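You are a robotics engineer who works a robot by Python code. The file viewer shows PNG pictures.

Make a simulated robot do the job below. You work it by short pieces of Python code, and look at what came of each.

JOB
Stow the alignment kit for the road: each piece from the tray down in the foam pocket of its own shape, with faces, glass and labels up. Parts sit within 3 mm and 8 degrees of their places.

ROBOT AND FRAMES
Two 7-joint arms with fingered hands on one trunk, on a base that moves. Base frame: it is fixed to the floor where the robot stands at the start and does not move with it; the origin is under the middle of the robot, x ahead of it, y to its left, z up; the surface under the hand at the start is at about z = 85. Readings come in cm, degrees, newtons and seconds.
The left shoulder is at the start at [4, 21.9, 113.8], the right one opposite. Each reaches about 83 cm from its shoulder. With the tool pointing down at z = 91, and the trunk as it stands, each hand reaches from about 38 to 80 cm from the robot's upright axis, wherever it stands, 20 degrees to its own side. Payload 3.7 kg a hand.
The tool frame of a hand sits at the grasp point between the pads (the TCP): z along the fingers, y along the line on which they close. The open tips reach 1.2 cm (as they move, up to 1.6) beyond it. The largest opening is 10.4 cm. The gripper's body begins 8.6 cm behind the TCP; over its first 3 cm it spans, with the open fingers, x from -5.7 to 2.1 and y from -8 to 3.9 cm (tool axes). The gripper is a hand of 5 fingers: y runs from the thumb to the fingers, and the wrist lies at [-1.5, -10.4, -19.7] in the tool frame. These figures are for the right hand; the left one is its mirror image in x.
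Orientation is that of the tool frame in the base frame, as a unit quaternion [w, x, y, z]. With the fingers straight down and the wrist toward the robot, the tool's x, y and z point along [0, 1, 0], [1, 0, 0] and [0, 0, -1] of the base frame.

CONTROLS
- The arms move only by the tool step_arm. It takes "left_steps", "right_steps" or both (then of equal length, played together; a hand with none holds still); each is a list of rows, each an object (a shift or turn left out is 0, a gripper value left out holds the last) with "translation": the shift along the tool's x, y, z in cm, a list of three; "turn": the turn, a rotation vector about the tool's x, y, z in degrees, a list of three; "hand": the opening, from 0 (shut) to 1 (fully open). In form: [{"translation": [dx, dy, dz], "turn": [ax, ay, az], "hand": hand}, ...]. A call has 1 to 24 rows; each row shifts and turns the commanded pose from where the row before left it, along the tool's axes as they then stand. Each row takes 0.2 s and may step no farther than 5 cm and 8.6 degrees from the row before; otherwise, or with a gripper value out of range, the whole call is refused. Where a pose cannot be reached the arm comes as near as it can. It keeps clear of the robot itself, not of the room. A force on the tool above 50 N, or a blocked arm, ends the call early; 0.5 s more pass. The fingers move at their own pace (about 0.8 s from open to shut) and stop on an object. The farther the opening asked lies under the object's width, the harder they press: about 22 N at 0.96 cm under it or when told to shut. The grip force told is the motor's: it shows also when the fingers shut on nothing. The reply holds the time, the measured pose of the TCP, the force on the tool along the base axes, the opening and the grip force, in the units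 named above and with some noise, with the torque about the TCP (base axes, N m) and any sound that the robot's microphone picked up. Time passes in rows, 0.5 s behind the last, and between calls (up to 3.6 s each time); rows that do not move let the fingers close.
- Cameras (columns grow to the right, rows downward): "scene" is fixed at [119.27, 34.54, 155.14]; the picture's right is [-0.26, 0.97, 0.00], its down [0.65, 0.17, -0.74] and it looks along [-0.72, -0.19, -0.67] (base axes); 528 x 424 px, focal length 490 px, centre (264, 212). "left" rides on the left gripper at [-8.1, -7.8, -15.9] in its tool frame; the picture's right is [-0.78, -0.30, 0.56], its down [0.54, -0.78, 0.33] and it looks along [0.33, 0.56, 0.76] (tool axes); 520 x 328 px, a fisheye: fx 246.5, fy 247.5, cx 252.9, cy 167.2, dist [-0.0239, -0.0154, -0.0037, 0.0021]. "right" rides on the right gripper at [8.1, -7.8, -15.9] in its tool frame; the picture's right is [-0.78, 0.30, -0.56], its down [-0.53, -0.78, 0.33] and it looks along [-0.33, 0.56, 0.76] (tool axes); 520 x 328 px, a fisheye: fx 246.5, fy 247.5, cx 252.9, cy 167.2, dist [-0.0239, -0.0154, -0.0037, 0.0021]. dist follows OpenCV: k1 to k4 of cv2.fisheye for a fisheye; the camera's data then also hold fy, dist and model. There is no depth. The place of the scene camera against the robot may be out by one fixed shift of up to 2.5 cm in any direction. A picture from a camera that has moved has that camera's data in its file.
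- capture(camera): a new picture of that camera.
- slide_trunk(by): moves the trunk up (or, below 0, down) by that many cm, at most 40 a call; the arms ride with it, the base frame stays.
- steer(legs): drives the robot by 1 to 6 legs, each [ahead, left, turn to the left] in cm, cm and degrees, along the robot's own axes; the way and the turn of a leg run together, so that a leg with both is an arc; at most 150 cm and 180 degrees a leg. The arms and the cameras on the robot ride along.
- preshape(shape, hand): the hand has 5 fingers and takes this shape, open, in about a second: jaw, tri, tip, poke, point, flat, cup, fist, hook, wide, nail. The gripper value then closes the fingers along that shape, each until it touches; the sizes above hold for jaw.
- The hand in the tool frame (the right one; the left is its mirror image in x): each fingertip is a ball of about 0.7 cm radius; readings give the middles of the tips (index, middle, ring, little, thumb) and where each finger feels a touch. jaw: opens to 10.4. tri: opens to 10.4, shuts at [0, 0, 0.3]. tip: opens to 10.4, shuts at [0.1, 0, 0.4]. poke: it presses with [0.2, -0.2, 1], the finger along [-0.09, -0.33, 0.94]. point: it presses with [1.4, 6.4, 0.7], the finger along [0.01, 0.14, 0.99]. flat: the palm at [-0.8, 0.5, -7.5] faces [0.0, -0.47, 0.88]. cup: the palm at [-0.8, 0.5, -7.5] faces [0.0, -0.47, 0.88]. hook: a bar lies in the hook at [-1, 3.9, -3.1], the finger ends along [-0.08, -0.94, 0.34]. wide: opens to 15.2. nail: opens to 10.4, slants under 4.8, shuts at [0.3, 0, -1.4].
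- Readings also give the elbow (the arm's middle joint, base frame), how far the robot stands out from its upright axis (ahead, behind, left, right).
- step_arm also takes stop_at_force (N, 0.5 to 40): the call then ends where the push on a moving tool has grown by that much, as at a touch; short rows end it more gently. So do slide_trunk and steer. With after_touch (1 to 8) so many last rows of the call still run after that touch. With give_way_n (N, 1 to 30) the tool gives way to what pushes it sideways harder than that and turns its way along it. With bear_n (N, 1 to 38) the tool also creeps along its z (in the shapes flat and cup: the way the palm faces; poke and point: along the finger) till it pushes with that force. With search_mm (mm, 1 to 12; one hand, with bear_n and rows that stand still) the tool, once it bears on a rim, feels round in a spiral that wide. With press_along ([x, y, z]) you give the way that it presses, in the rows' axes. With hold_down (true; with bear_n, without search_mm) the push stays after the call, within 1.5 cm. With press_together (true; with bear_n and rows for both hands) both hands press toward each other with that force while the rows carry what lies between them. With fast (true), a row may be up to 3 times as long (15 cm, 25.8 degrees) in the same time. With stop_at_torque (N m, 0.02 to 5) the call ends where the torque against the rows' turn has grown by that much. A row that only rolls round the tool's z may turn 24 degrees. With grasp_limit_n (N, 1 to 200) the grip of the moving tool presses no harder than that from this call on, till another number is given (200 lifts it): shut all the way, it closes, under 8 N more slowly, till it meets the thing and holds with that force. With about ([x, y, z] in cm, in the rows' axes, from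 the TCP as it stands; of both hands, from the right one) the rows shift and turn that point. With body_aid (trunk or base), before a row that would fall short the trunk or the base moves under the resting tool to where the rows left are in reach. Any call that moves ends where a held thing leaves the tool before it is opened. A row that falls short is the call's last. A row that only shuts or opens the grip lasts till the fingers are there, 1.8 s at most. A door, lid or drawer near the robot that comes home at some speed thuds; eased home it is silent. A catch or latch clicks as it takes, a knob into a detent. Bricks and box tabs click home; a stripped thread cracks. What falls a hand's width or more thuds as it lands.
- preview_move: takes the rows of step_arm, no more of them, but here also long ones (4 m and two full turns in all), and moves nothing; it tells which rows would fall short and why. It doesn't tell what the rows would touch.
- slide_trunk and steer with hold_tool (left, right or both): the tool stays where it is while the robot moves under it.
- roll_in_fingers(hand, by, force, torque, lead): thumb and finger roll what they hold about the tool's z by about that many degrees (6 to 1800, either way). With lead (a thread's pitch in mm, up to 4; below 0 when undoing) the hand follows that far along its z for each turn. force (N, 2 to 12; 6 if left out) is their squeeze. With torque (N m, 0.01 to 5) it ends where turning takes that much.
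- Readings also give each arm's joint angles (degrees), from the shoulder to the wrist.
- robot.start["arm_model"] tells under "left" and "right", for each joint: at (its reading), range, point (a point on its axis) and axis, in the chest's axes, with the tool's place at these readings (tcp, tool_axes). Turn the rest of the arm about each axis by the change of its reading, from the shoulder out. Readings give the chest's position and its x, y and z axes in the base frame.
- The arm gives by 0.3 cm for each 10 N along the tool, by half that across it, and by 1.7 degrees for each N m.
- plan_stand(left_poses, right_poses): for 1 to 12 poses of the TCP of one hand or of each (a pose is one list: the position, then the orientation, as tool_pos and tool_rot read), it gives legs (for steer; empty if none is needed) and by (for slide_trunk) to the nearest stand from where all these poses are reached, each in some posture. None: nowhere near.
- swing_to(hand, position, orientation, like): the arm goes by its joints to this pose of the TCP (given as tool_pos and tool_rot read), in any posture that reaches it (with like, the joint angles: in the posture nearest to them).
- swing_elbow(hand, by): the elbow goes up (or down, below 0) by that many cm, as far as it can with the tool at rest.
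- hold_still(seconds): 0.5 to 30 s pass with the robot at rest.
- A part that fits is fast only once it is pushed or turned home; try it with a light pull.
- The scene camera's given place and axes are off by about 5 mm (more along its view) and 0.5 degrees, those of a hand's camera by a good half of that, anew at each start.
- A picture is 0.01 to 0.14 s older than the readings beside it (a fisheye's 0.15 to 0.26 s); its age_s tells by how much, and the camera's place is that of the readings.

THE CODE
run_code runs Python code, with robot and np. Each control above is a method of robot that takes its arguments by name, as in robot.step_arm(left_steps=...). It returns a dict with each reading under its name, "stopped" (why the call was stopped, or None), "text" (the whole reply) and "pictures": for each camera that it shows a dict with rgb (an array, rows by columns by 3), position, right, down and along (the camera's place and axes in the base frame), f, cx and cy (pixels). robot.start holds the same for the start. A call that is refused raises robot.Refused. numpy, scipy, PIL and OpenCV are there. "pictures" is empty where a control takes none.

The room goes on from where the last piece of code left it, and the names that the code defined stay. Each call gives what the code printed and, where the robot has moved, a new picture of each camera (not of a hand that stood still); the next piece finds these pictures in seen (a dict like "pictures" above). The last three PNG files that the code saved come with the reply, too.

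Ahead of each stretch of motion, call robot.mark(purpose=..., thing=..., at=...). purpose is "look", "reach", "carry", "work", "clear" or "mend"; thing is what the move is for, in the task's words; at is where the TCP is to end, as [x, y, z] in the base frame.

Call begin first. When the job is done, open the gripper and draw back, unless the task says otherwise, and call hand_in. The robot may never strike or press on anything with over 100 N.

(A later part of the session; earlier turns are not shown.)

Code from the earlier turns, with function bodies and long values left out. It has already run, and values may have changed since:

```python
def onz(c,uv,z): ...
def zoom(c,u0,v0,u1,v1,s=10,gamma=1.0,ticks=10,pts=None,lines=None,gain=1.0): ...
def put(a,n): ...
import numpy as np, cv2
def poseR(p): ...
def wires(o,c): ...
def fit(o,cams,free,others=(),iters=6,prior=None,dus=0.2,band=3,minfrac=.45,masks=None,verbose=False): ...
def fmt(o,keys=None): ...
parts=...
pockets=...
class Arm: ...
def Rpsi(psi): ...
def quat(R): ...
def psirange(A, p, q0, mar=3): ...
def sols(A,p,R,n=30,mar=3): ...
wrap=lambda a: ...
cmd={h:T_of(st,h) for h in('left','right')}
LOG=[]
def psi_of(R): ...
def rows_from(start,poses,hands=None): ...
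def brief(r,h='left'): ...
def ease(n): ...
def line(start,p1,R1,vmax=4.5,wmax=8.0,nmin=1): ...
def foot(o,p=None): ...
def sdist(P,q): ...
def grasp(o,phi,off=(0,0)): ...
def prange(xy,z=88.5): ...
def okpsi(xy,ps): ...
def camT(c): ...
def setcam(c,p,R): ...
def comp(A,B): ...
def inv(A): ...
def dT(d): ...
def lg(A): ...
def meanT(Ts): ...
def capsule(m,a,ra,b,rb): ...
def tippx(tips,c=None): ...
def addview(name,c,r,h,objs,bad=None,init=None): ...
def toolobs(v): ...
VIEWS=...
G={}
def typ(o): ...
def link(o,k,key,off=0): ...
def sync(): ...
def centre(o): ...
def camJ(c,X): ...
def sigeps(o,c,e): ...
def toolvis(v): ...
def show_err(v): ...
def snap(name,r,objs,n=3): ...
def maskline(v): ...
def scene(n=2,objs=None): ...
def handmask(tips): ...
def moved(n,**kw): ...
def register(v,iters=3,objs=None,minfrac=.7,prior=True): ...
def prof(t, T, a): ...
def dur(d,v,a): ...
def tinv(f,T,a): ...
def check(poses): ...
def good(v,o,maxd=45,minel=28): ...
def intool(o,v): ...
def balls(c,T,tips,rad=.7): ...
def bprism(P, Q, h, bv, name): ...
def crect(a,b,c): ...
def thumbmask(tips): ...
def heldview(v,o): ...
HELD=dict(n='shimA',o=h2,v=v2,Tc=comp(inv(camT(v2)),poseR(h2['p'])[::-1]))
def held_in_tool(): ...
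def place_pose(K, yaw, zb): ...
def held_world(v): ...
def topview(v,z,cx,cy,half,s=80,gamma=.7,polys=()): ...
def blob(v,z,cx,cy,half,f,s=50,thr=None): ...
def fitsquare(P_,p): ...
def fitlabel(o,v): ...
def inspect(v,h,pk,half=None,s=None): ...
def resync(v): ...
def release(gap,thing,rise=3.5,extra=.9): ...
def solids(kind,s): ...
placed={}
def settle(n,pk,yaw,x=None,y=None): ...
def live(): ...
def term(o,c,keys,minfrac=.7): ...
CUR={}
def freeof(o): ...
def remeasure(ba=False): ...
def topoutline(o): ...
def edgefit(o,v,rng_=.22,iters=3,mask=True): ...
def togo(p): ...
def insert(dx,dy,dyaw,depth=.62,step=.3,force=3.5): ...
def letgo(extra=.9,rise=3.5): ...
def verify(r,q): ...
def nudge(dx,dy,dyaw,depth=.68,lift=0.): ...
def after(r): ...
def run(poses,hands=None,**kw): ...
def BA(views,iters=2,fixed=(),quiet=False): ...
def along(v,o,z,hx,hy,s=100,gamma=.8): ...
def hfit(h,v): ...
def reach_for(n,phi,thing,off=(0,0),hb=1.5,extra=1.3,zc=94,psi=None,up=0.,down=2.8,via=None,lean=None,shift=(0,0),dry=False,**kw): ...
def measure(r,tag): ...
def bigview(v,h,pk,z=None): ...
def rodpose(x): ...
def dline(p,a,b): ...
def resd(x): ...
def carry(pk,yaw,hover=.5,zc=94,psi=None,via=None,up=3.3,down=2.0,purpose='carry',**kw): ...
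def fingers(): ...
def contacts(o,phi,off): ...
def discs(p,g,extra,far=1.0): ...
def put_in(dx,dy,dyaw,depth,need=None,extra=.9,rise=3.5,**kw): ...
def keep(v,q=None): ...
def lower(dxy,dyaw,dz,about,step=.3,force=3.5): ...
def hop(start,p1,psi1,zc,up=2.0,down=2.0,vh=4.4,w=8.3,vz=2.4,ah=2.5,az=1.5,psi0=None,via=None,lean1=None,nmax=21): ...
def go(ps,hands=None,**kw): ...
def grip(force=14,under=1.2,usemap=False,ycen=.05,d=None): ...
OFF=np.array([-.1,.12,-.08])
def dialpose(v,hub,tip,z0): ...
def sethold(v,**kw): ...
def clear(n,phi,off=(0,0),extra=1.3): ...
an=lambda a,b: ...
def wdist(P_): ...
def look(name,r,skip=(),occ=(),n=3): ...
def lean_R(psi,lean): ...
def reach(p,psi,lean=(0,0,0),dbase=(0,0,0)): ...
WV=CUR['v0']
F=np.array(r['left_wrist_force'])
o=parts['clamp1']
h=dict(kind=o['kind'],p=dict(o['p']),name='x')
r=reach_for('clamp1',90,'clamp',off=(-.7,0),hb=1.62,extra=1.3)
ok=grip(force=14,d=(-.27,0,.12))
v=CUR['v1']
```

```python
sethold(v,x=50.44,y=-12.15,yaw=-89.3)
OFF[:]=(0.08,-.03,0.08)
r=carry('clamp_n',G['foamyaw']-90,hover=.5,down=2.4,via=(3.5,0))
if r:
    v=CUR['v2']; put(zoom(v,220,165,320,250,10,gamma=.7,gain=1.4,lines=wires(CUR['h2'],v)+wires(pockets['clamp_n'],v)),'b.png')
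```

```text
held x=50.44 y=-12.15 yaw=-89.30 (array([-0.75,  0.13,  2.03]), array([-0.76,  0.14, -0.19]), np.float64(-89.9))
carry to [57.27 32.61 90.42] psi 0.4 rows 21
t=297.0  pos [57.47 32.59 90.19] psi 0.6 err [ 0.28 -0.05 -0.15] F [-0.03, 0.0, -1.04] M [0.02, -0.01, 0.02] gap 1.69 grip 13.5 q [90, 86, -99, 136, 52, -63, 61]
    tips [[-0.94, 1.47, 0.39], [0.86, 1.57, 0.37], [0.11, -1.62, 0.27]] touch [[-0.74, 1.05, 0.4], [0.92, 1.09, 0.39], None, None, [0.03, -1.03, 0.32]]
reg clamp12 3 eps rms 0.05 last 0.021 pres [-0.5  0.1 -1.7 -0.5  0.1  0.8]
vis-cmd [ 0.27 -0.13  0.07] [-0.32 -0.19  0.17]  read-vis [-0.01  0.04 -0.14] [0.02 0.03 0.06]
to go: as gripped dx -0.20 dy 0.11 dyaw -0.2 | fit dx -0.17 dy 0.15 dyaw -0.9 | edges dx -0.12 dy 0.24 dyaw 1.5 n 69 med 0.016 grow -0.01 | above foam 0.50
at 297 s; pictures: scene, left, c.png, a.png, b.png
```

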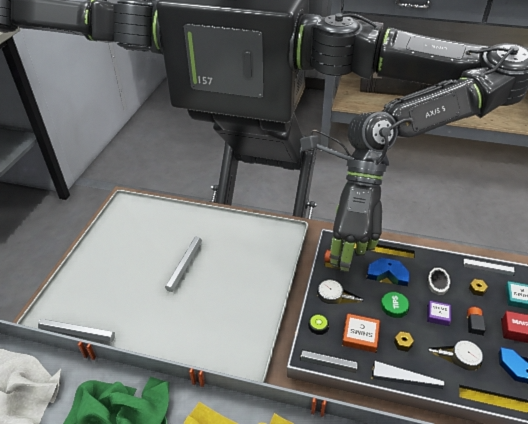

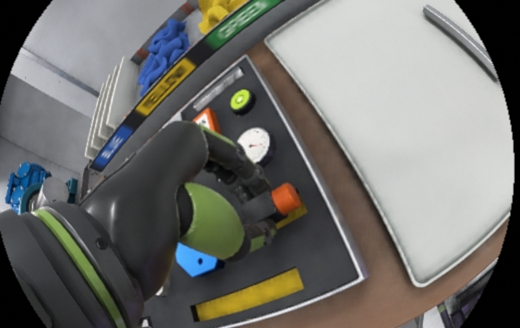

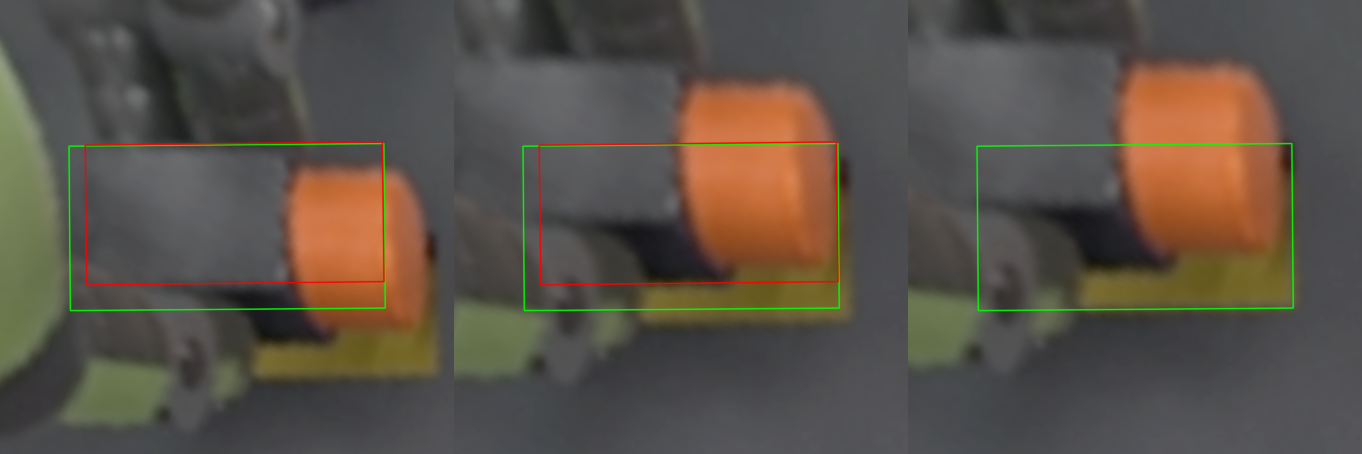

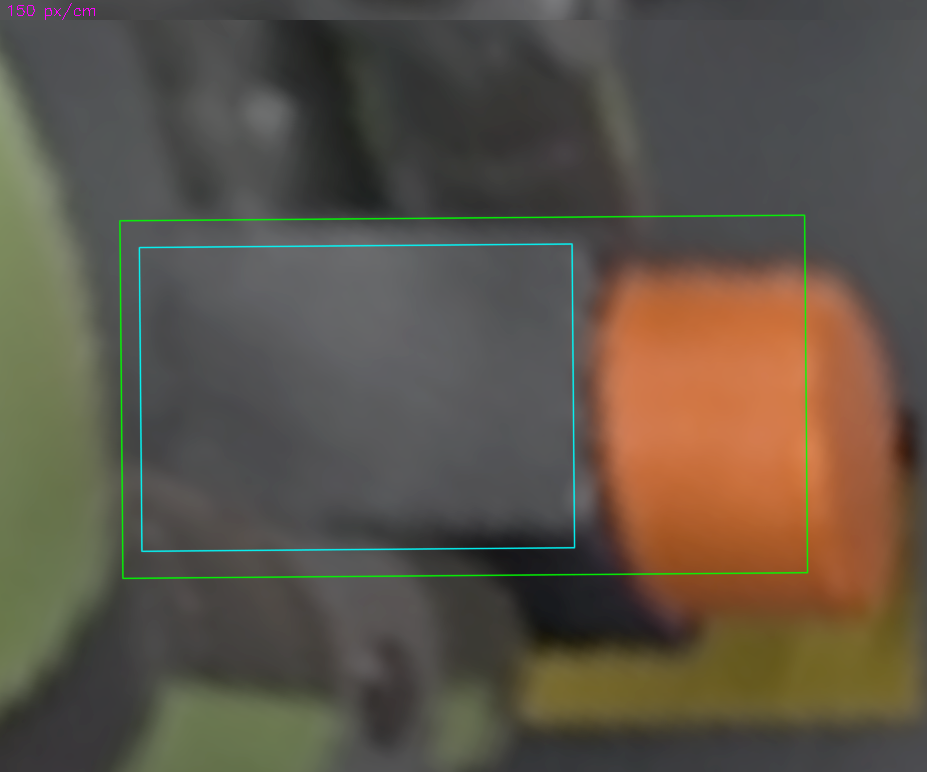

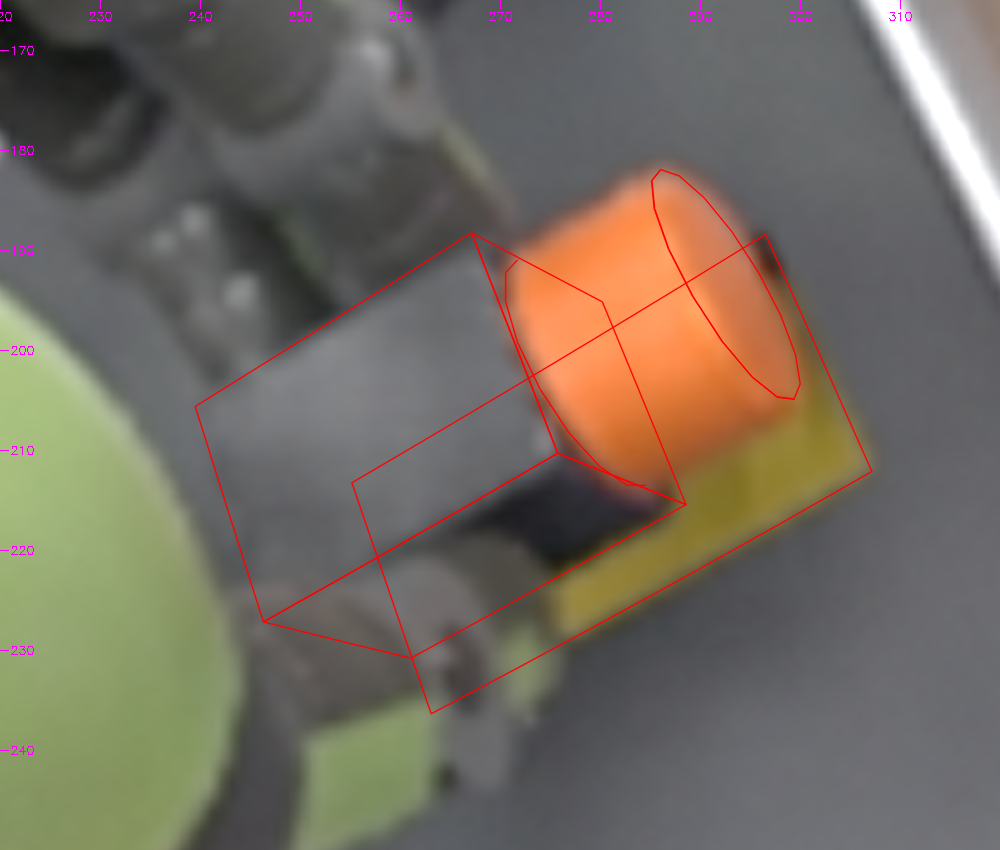

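```python
r=insert(-.16,.16,.3,depth=.64)
F=np.array(r['left_wrist_force']); print(F)
if CUR['dep']>.45 and np.hypot(F[0],F[1])<2.2 and F[2]<1.5: r=letgo(.7)
```

```text
t=298.9  pos [57.34 32.73 89.14] psi 1.1 err [ 0.31 -0.06 -0.06] F [0.24, -0.67, -0.8] M [0.01, 0.01, 0.02] gap 1.69 grip 14.5 q [88, 86, -100, 136, 49, -62, 63]
    tips [[-0.94, 1.47, 0.39], [0.86, 1.57, 0.37], [0.11, -1.62, 0.27]] touch [[-0.81, 1.07, 0.47], [0.85, 1.07, 0.43], None, None, [0.02, -1.1, 0.29]]
reg clamp13 3 eps rms 0.24 last 0.026 pres [-0.8  1.1 -0.8 -1.2  0.4  1.3]
vis-cmd [ 0.31 -0.12 -0.  ] [-0.18 -0.26  0.29]  read-vis [-0.09  0.08 -0.08] [-0.04  0.11  0.13]
depth in pocket 0.71 | edges: dx -0.02 dy 0.06 dyaw 0.9 n 70 med 0.020 grow -0.01
[-0.3 -0.5 -0.9]
t=301.4  pos [57.31 32.72 92.6 ] psi 1.1 err [ 0.28 -0.07 -0.1 ] F [-0.7, -0.1, -0.9] M [0.01, 0.0, 0.01] gap 2.62 grip 0.0 q [92, 86, -95, 137, 57, -66, 59]
reg in_clamp14 3 eps rms 0.13 last 0.017 pres [ 0.1 -0.3 -1.8  0.3 -0.4 -0.3]
after release: dx 0.14 dy 0.10 dyaw -1.1 n 66 med 0.016 grow -0.01
at 301 s; pictures: scene, left, c.png, b.png
```

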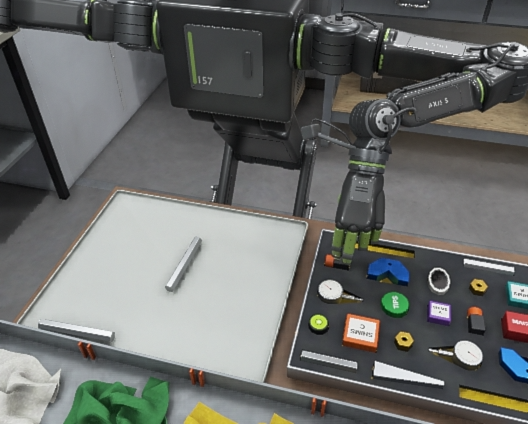

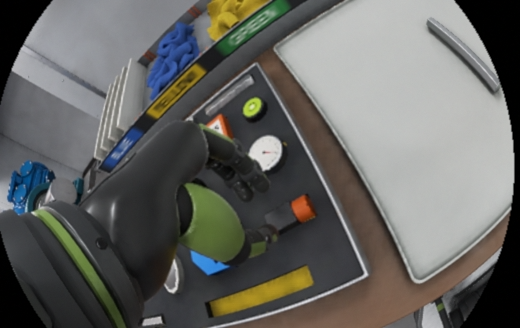

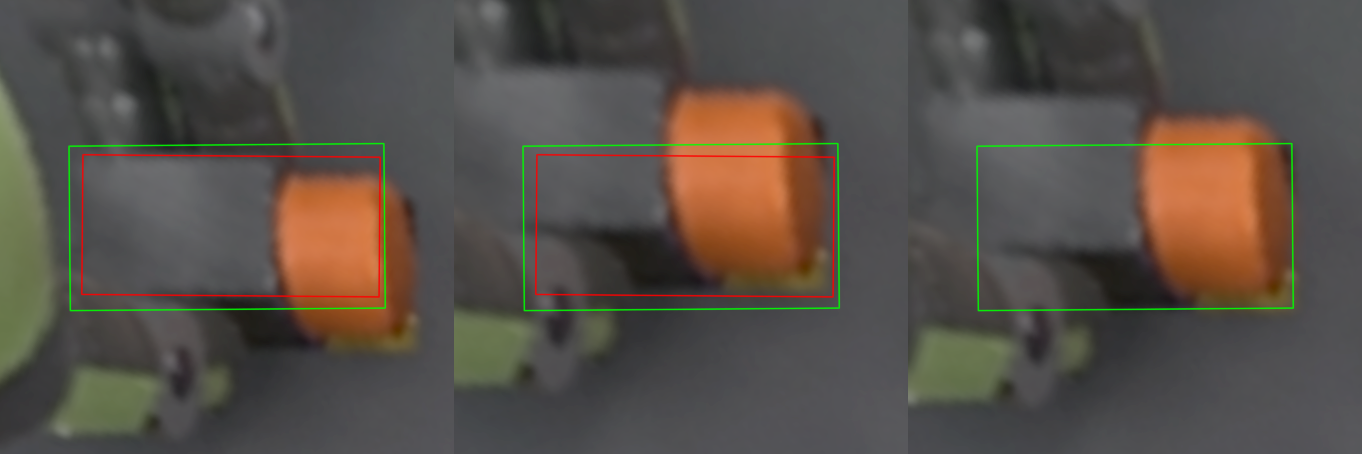

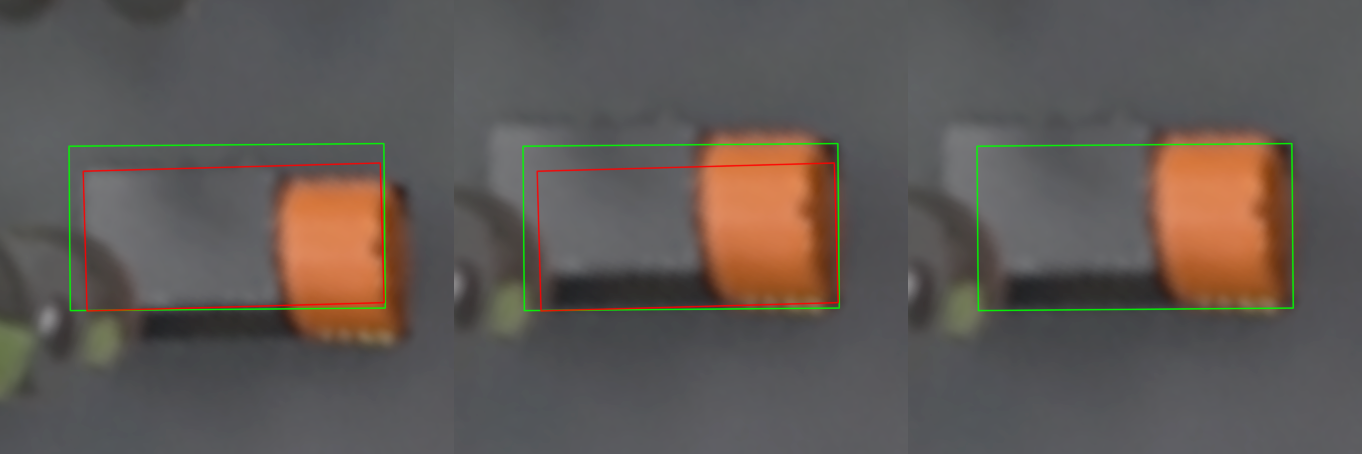

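```python
VIEWS.append(CUR['v4'])
robot.mark(purpose='reach',thing='long rod',at=[63.1,3.97,86.5])
r=robot.preshape(shape='wide',hand='left'); SHAPE='wide'; LOG.append(r); print(r['stopped'],r['left_finger_gap'],r['left_fingertips'])
```

```text
None 14.78 [[-0.57, 7.87, -1.22], [1.12, 8.1, -1.23], [2.91, 7.49, -1.22], [4.77, 6.95, -2.9], [0.07, -8.25, -1.25]]
at 302 s; pictures: scene, left
```

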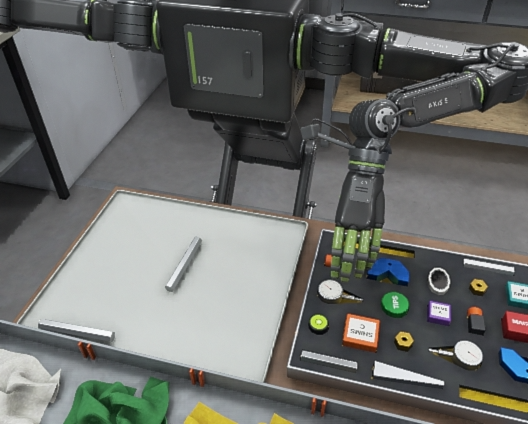

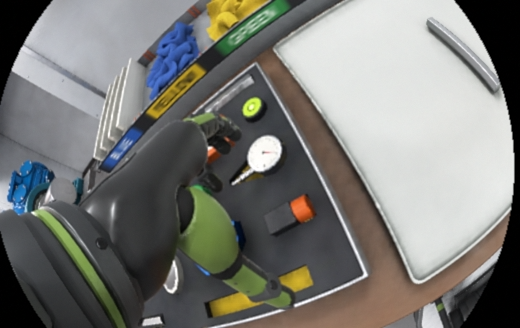

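```python
o=parts['rodL1']; P=o['p']; ps_=P['yaw']+2.5
tg=np.r_[P['x'],P['y'],87.9]-Rpsi(ps_)@np.array([-.26,-.05,0])
OFF[:]=(0.35,-.1,0.05)
P_=hop(cmd['left'],tg-OFF,ps_,93.2,up=0,down=1.2,psi0=CUR['psi']); P_+=P_[-1:]*2; print(len(P_),np.round(tg,2))
if check(P_):
    robot.mark(purpose='reach',thing='long rod',at=(tg-[0,0,1.6]).tolist())
    r=go(P_,[13.95/14.85]*len(P_)); CUR.update(n='rodL1',thing='long rod',g=dict(phi=2.5,cen=np.zeros(2),w=12.93),psi=ps_,tg=tg)
    print(r['left_fingertips'])
    v=look('rodL10',r,skip=[o],occ=[o]); register(v,4); show_err(v); CUR['v0']=v
    h=dict(kind='rod',p=dict(P),name='held'); hfit(h,v); CUR['h0']=h
    print('map',fmt(o,('x','y','yaw')),'| seen',fmt(h,('x','y','yaw')),intool(h,v))
    put(zoom(v,170,90,370,320,4,gamma=.75,lines=wires(h,v)+balls(v,toolvis(v),v['tips'],.65)),'a.png')
```

```text
13 [63.15  4.23 87.9 ]
t=305.9  pos [63.19  4.32 88.06] psi 0.1 err [ 0.39 -0.01  0.21] F [0.01, -0.06, 0.23] M [0.0, -0.01, 0.0] gap 14.32 grip 0.0 q [90, 24, -101, 117, 48, -84, 99]
[[-0.65, 7.71, -0.92], [1.08, 7.9, -0.85], [2.7, 7.87, -1.3], [4.51, 7.38, -3.23], [0.0, -7.94, -0.96]]
reg rodL10 1 eps rms 0.06 last 0.004 pres [ 0.1  0.4 -0.6 -0.3 -0.2 -0.2]
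vis-cmd [ 0.4  -0.05  0.27] [-0.12 -0.09  0.23]  read-vis [-0.03 -0.02 -0.05] [ 0.01  0.03 -0.02]
   edges n 230 med 0.018 grow 0.06
map x=63.10 y=3.97 yaw=-2.60 | seen x=63.01 y=4.11 yaw=-2.49 (array([-0.17, -0.19,  2.63]), array([-0.18, -0.19,  1.11]), np.float64(-2.6))
at 306 s; pictures: scene, left, a.png
```

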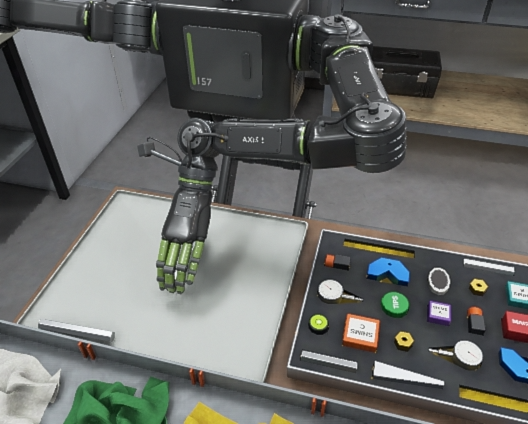

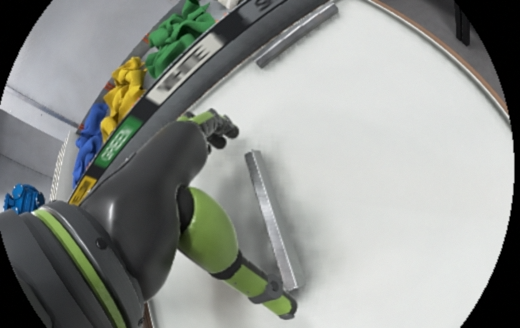

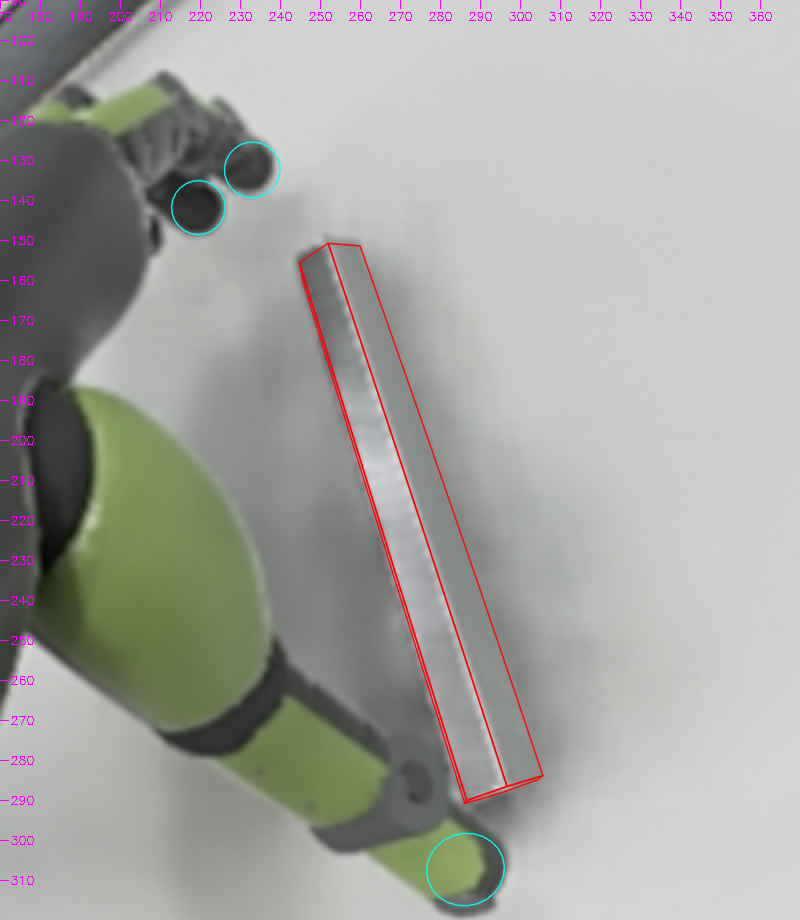

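```python
p0,R0_=cmd['left']; d=np.array([-.05,.07,-1.67])
ps=[(p0+d*[1,1,f],R0_) for f in(.25,.55,.85,1,1,1)]
r=run(ps,[13.7/15.2]*6,stop_at_force=4); print(r['left_fingertips'])
o=parts['rodL1']; v=look('rodL10b',r,skip=[o],occ=[o]); register(v,4); show_err(v); CUR['v0']=v
h=dict(kind='rod',p=dict(o['p']),name='held'); hfit(h,v); CUR['h0']=h
print('map',fmt(o,('x','y','yaw')),'| seen',fmt(h,('x','y','yaw')),intool(h,v))
put(zoom(v,190,110,330,320,5,gamma=.75,lines=wires(h,v)+balls(v,toolvis(v),v['tips'],.65)),'a.png')
```

```text
t=307.6  pos [63.23  4.13 86.28] psi 0.1 err [ 0.48 -0.27  0.1 ] F [-0.1, -0.33, 0.13] M [0.03, 0.0, -0.06] gap 13.82 grip 0.0 q [88, 23, -102, 116, 45, -84, 100]
[[-0.62, 7.43, -0.82], [1.13, 7.62, -0.76], [2.77, 7.58, -0.96], [4.42, 7.07, -3.01], [0.05, -7.69, -0.87]]
reg rodL10b 1 eps rms 0.08 last 0.005 pres [ 0.4  0.5 -0.8 -0.3 -0.2 -0.3]
vis-cmd [ 0.57 -0.17  0.1 ] [-0.13 -0.03  0.23]  read-vis [-0.05 -0.04 -0.07] [ 0.02  0.03 -0.03]
   edges n 222 med 0.043 grow 0.00
map x=63.10 y=3.97 yaw=-2.60 | seen x=63.16 y=4.04 yaw=-1.58 (array([-0.19, -0.16,  0.79]), array([-0.2 , -0.16, -0.73]), np.float64(-1.7))
at 308 s; pictures: scene, left, a.png
```

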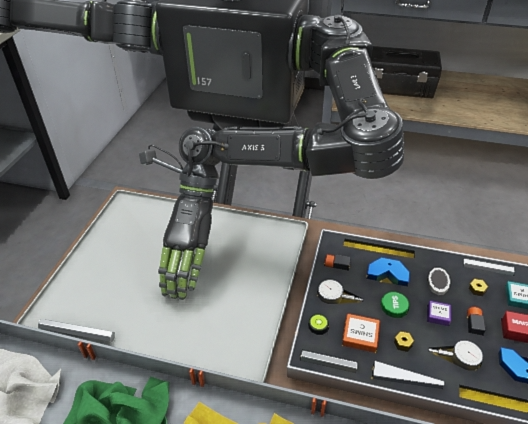

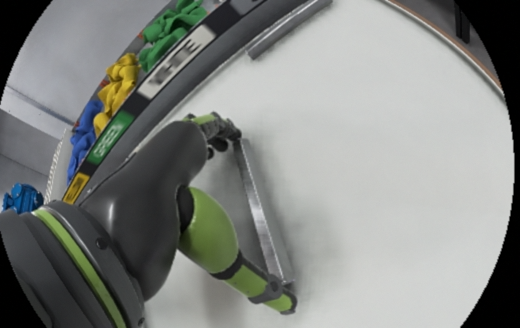

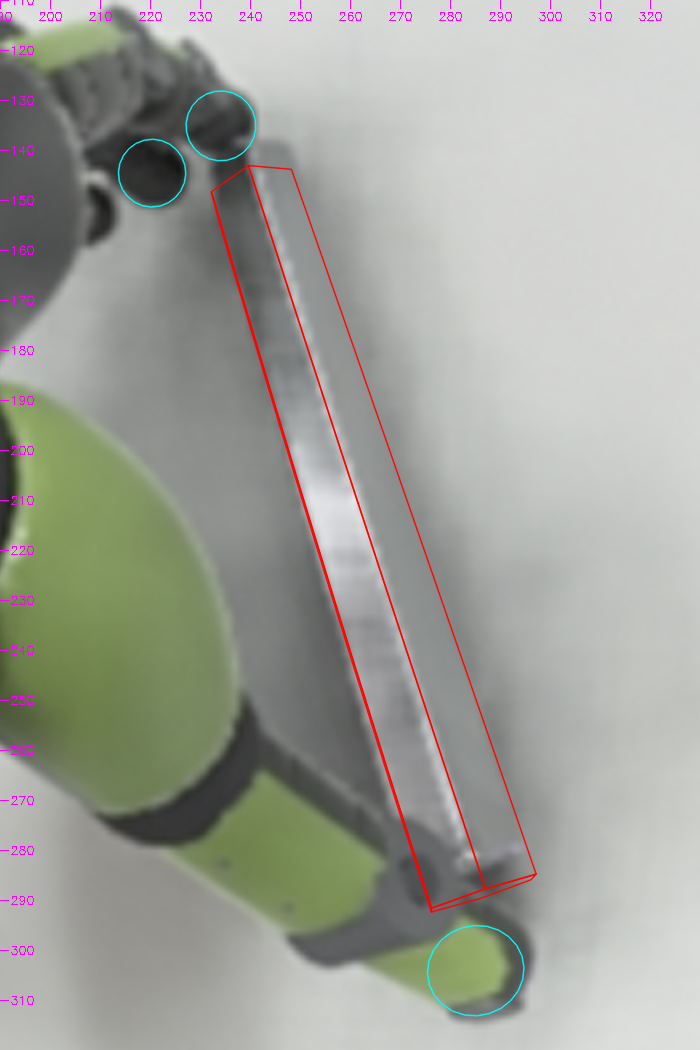

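```python
v=CUR['v0']; h=dict(kind='rod',p=dict(parts['rodL1']['p'],x=63.6,y=4.0),name='held')
for i in range(3):
    pe,info=edgefit(h,v,rng_=.3); h['p'].update(pe)
print(fmt(h,('x','y','yaw')),info,intool(h,v))
A=zoom(v,215,120,265,170,12,gamma=.6,lines=wires(h,v)); B=zoom(v,255,265,305,315,12,gamma=.6,lines=wires(h,v)+balls(v,toolvis(v),v['tips'],.7))
put(np.hstack([A,B]),'a.png')
s=scene(3); put(zoom(s,140,220,220,310,10,gamma=.7,lines=wires(h,s)+balls(s,toolvis(v),v['tips'],.7)),'b.png')
print(LOG[-1]['text'][:900])
```

```text
x=63.91 y=4.01 yaw=-1.61 n 235 med 0.045 grow 0.01 (array([-0.22,  0.59,  0.79]), array([-0.22,  0.6 , -0.73]), np.float64(-1.7))
t: 307.6
left_tool_pos: [63.23, 4.13, 86.28]
left_tool_rot: [0.0, 0.707, 0.708, -0.001]
left_wrist_force: [-0.5, 0.6, 0.4]
left_mean force: [-0.1, -0.33, 0.13]
left_moment: [0.03, 0.0, -0.06]
left_finger_gap: 13.82
left_gripper_force: 0.0
left_shape: wide
left_fingertips: [[-0.62, 7.43, -0.82], [1.13, 7.62, -0.76], [2.77, 7.58, -0.96], [4.42, 7.07, -3.01], [0.05, -7.69, -0.87]]
left_joint angles: [88.0, 23.3, -102.4, 116.3, 45.1, -83.6, 99.9]
left_elbow: [52.51, 34.49, 112.03]
right_tool_pos: [62.3, -43.22, 111.98]
right_tool_rot: [-0.001, 0.707, 0.707, 0.001]
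right_wrist_force: [-0.2, -0.8, 1.2]
right_mean force: [0.11, -0.06, -0.25]
right_moment: [0.02, 0.02, -0.01]
right_finger_gap: 10.37
right_gripper_force: 0.0
right_shape: jaw
right_fingertips: [[0.52, 5.88, 0.25], [-1.13, 5.84, 0.38], [-2.8, 5.95, 0.1], [-4.34, 5.72, -1.86], [0.0, -5.95, 0.19]]
right_joint angles: [117.0, 83.0, -8
at 308 s; pictures: a.png, b.png
```

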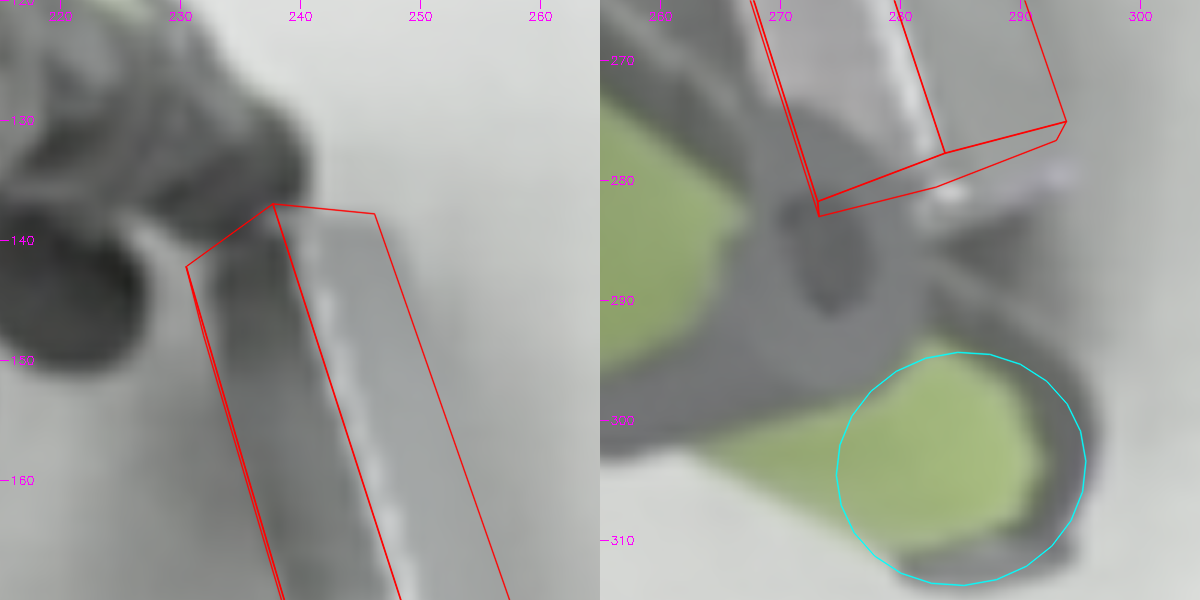

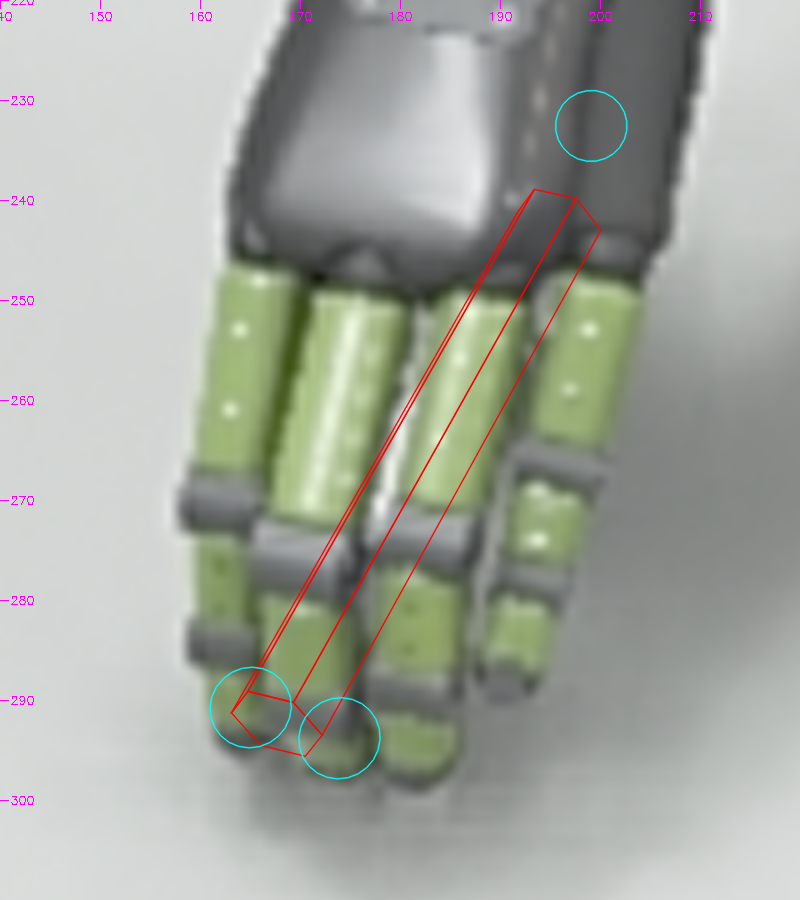

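```python
v2=CUR['v0']
import gc
v1=[x for x in gc.get_objects() if isinstance(x,dict) and x.get('name')=='rodL10' and 'rgb' in x]
print(len(v1))
for vv,pts in ((v1[0] if v1 else None,[(305.5,284),(260,150.5)]),(v2,[(294.5,279.5),(248,139)])):
    if vv is None: continue
    print(vv['name'],np.round(vv['position'],2),np.round(vv['raw'][0],2),np.round(onz(vv,np.array(pts),G['ZT']+.76),2))
P=parts['rodL1']['p']; R,t=poseR(P); print(np.round(np.array([[-6.465,-.88,.76],[6.465,-.88,.76]])@R.T+t,2))
L=wires(parts['rodL2'],v2); put(zoom(v2,230,0,350,80,9,gamma=.7,lines=L),'a.png')
put(zoom(v2,240,255,310,325,13,gamma=.6),'b.png')
```

```text
0
rodL10b [ 55.32  -3.77 102.45] [ 55.59  -3.82 102.13] [[57.1   3.38 86.25]
 [70.09  2.83 86.25]]
[[56.6   3.38 86.25]
 [69.52  2.8  86.25]]
at 308 s; pictures: a.png, b.png
```

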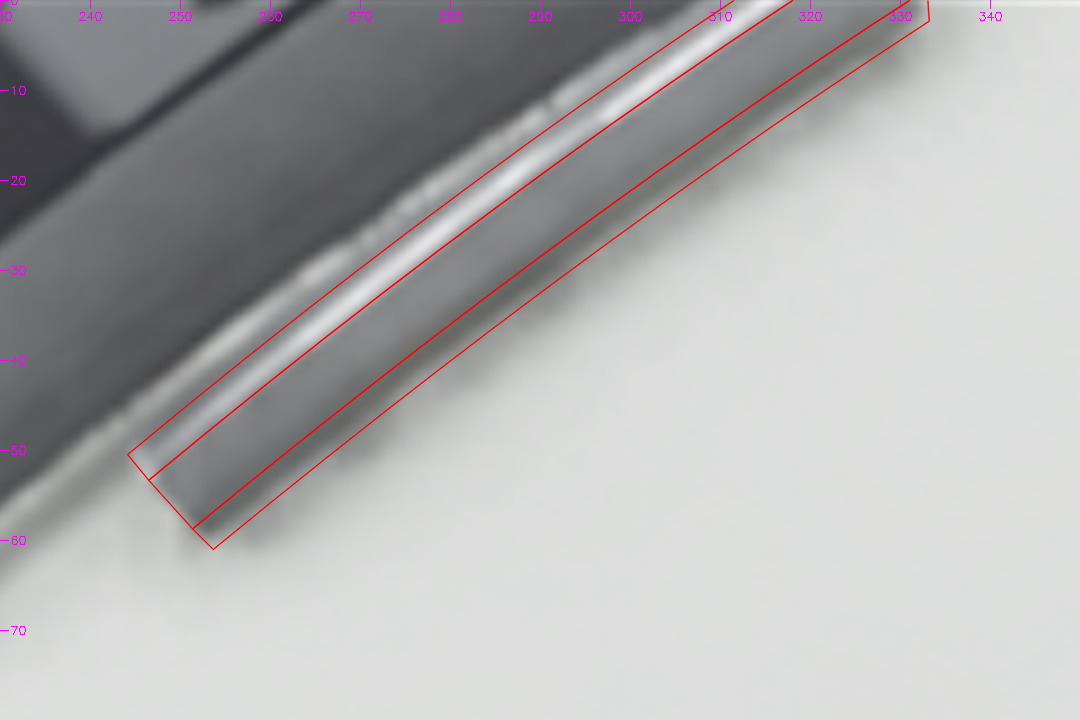

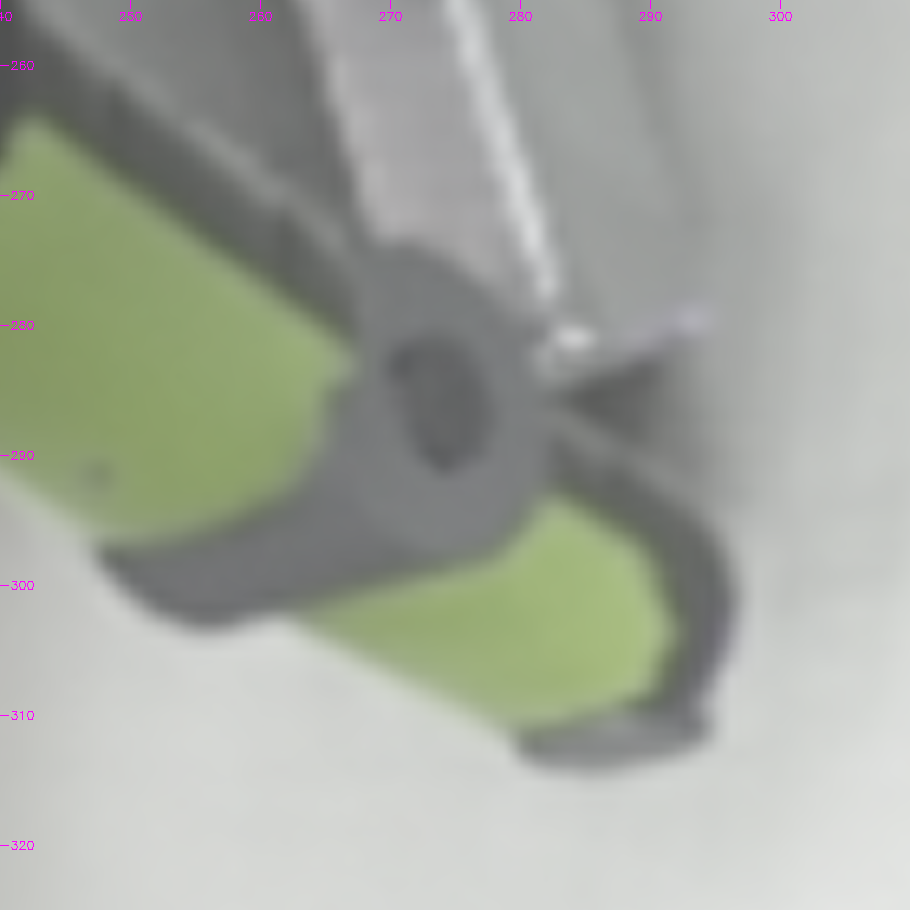

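```python
p0,R0_=cmd['left']
ps=[(p0+[-.1*f,0,3.2*f],R0_) for f in(.12,.4,.75,1)]
robot.mark(purpose='mend',thing='long rod',at=(ps[-1][0]+OFF).tolist())
r=run(ps,[14.5/15.2]*4)
o=parts['rodL1']; moved('rodL1',x=63.63,y=3.99); sync(); o=parts['rodL1']
v=look('rodL10c',r,skip=[o],occ=[o]); register(v,4); show_err(v)
h=dict(kind='rod',p=dict(o['p']),name='held')
for i in range(2): hfit(h,v)
print(fmt(h,('x','y','yaw'))); RV=v
put(zoom(v,220,130,330,300,6,gamma=.75,lines=wires(h,v)),'a.png')
```

```text
t=308.9  pos [63.07  4.27 89.42] psi 0.1 err [ 0.42 -0.13  0.04] F [0.1, -0.8, 0.1] M [0.05, -0.03, 0.03] gap 14.58 grip 0.1 q [91, 24, -99, 118, 50, -86, 98]
reg rodL10c 1 eps rms 0.08 last 0.001 pres [-0.1  0.6 -0.8 -0.4 -0.2 -0.1]
vis-cmd [ 0.55 -0.13  0.11] [-0.12 -0.01  0.21]  read-vis [-0.05  0.01 -0.07] [ 0.02  0.04 -0.01]
   edges n 249 med 0.017 grow 0.04
   edges n 249 med 0.017 grow 0.04
x=63.62 y=3.98 yaw=-2.69
at 309 s; pictures: scene, left, a.png
```

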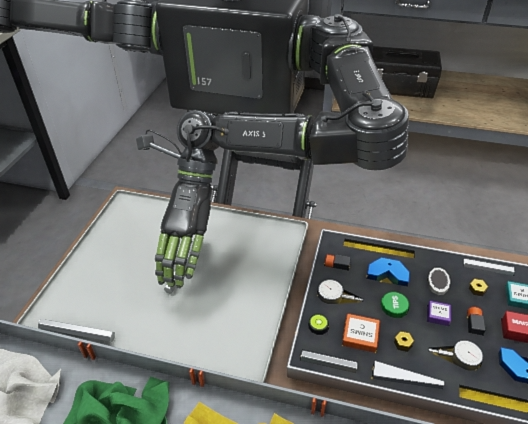

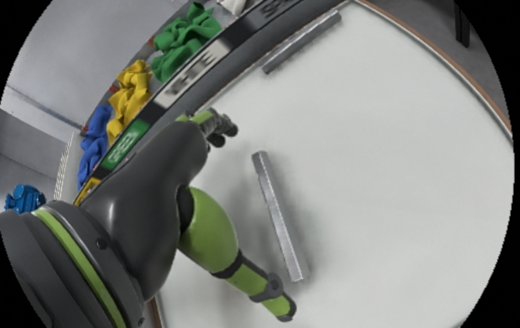

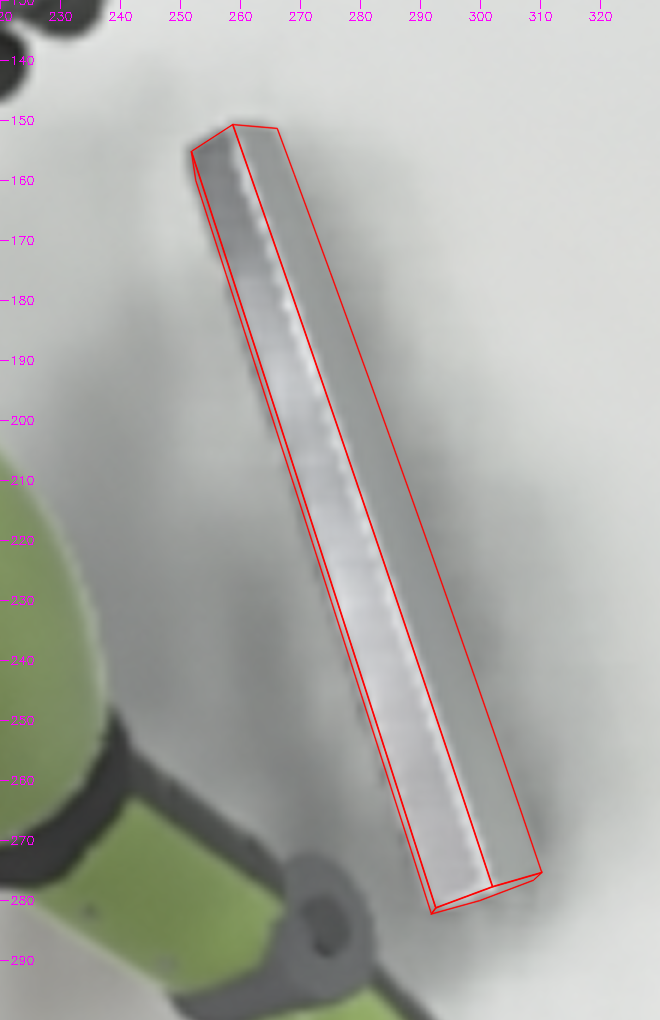

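```python
moved('rodL1',x=h['p']['x'],y=h['p']['y'],yaw=h['p']['yaw']); sync(); o=parts['rodL1']; P=o['p']
robot.mark(purpose='reach',thing='long rod',at=[P['x'],P['y'],86.0])
r=robot.preshape(shape='nail',hand='left'); SHAPE='nail'; LOG.append(r); print(r['stopped'],r['left_finger_gap'],r['left_fingertips'])
ps_=P['yaw']-90; tg=np.array([P['x'],P['y'],88.6]); OFF[:]=(0.3,-.1,0.08)
P_=hop(cmd['left'],tg-OFF,ps_,89.4,up=0,down=.2,psi0=CUR['psi'],w=12); P_+=P_[-1:]*2; print(len(P_))
if check(P_):
    r=go(P_,[2.8/10.4]*len(P_)); CUR.update(n='rodL1',thing='long rod',g=dict(phi=-90,cen=np.zeros(2),w=1.76),psi=ps_,tg=tg)
    print(r['left_fingertips'])
    v=look('rodL10d',r,skip=[o],occ=[o]); show_err(v); CUR['v0']=v
    h=dict(kind='rod',p=dict(P),name='held'); hfit(h,v); CUR['h0']=h
    print('map',fmt(o,('x','y','yaw')),'| seen',fmt(h,('x','y','yaw')),intool(h,v),intool(o,v))
    put(zoom(v,200,130,360,280,6,gamma=.75,lines=wires(o,v)+balls(v,toolvis(v),v['tips'],.65)),'a.png')
    s=scene(2); put(zoom(s,140,220,230,310,10,gamma=.7,lines=wires(o,s)+balls(s,toolvis(v),v['tips'],.7)),'b.png')
```

```text
None 9.66 [[-0.02, 5.81, 0.25], [0.96, -0.26, -4.27], [2.61, -0.67, -4.97], [3.67, -0.9, -5.59], [0.01, -6.05, 0.09]]
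16
t=313.7  pos [63.79  3.91 88.64] psi -92.4 err [ 0.47 -0.17  0.12] F [-0.22, 0.02, 0.33] M [0.02, -0.02, 0.01] gap 2.72 grip 0.1 q [87, 33, -95, 95, 108, -52, -38]
[[-0.35, 2.05, -1.21], [0.92, -0.43, -4.68], [2.48, -0.67, -5.55], [3.66, -0.83, -6.17], [-0.12, -2.2, -1.51]]
vis-cmd [ 0.54 -0.12  0.07] [-0.04 -0.33  0.34]  read-vis [ 0. -0. -0.] [-0. -0. -0.]
   edges n 164 med 0.028 grow 0.02
map x=63.62 y=3.98 yaw=-2.69 | seen x=63.53 y=3.92 yaw=-2.64 (array([-0.35,  0.05,  3.09]), array([-0.34,  0.05,  1.57]), np.float64(89.7)) (array([-0.26, -0.01,  3.09]), array([-0.25, -0.01,  1.57]), np.float64(89.7))
at 314 s; pictures: scene, left, a.png, b.png
```

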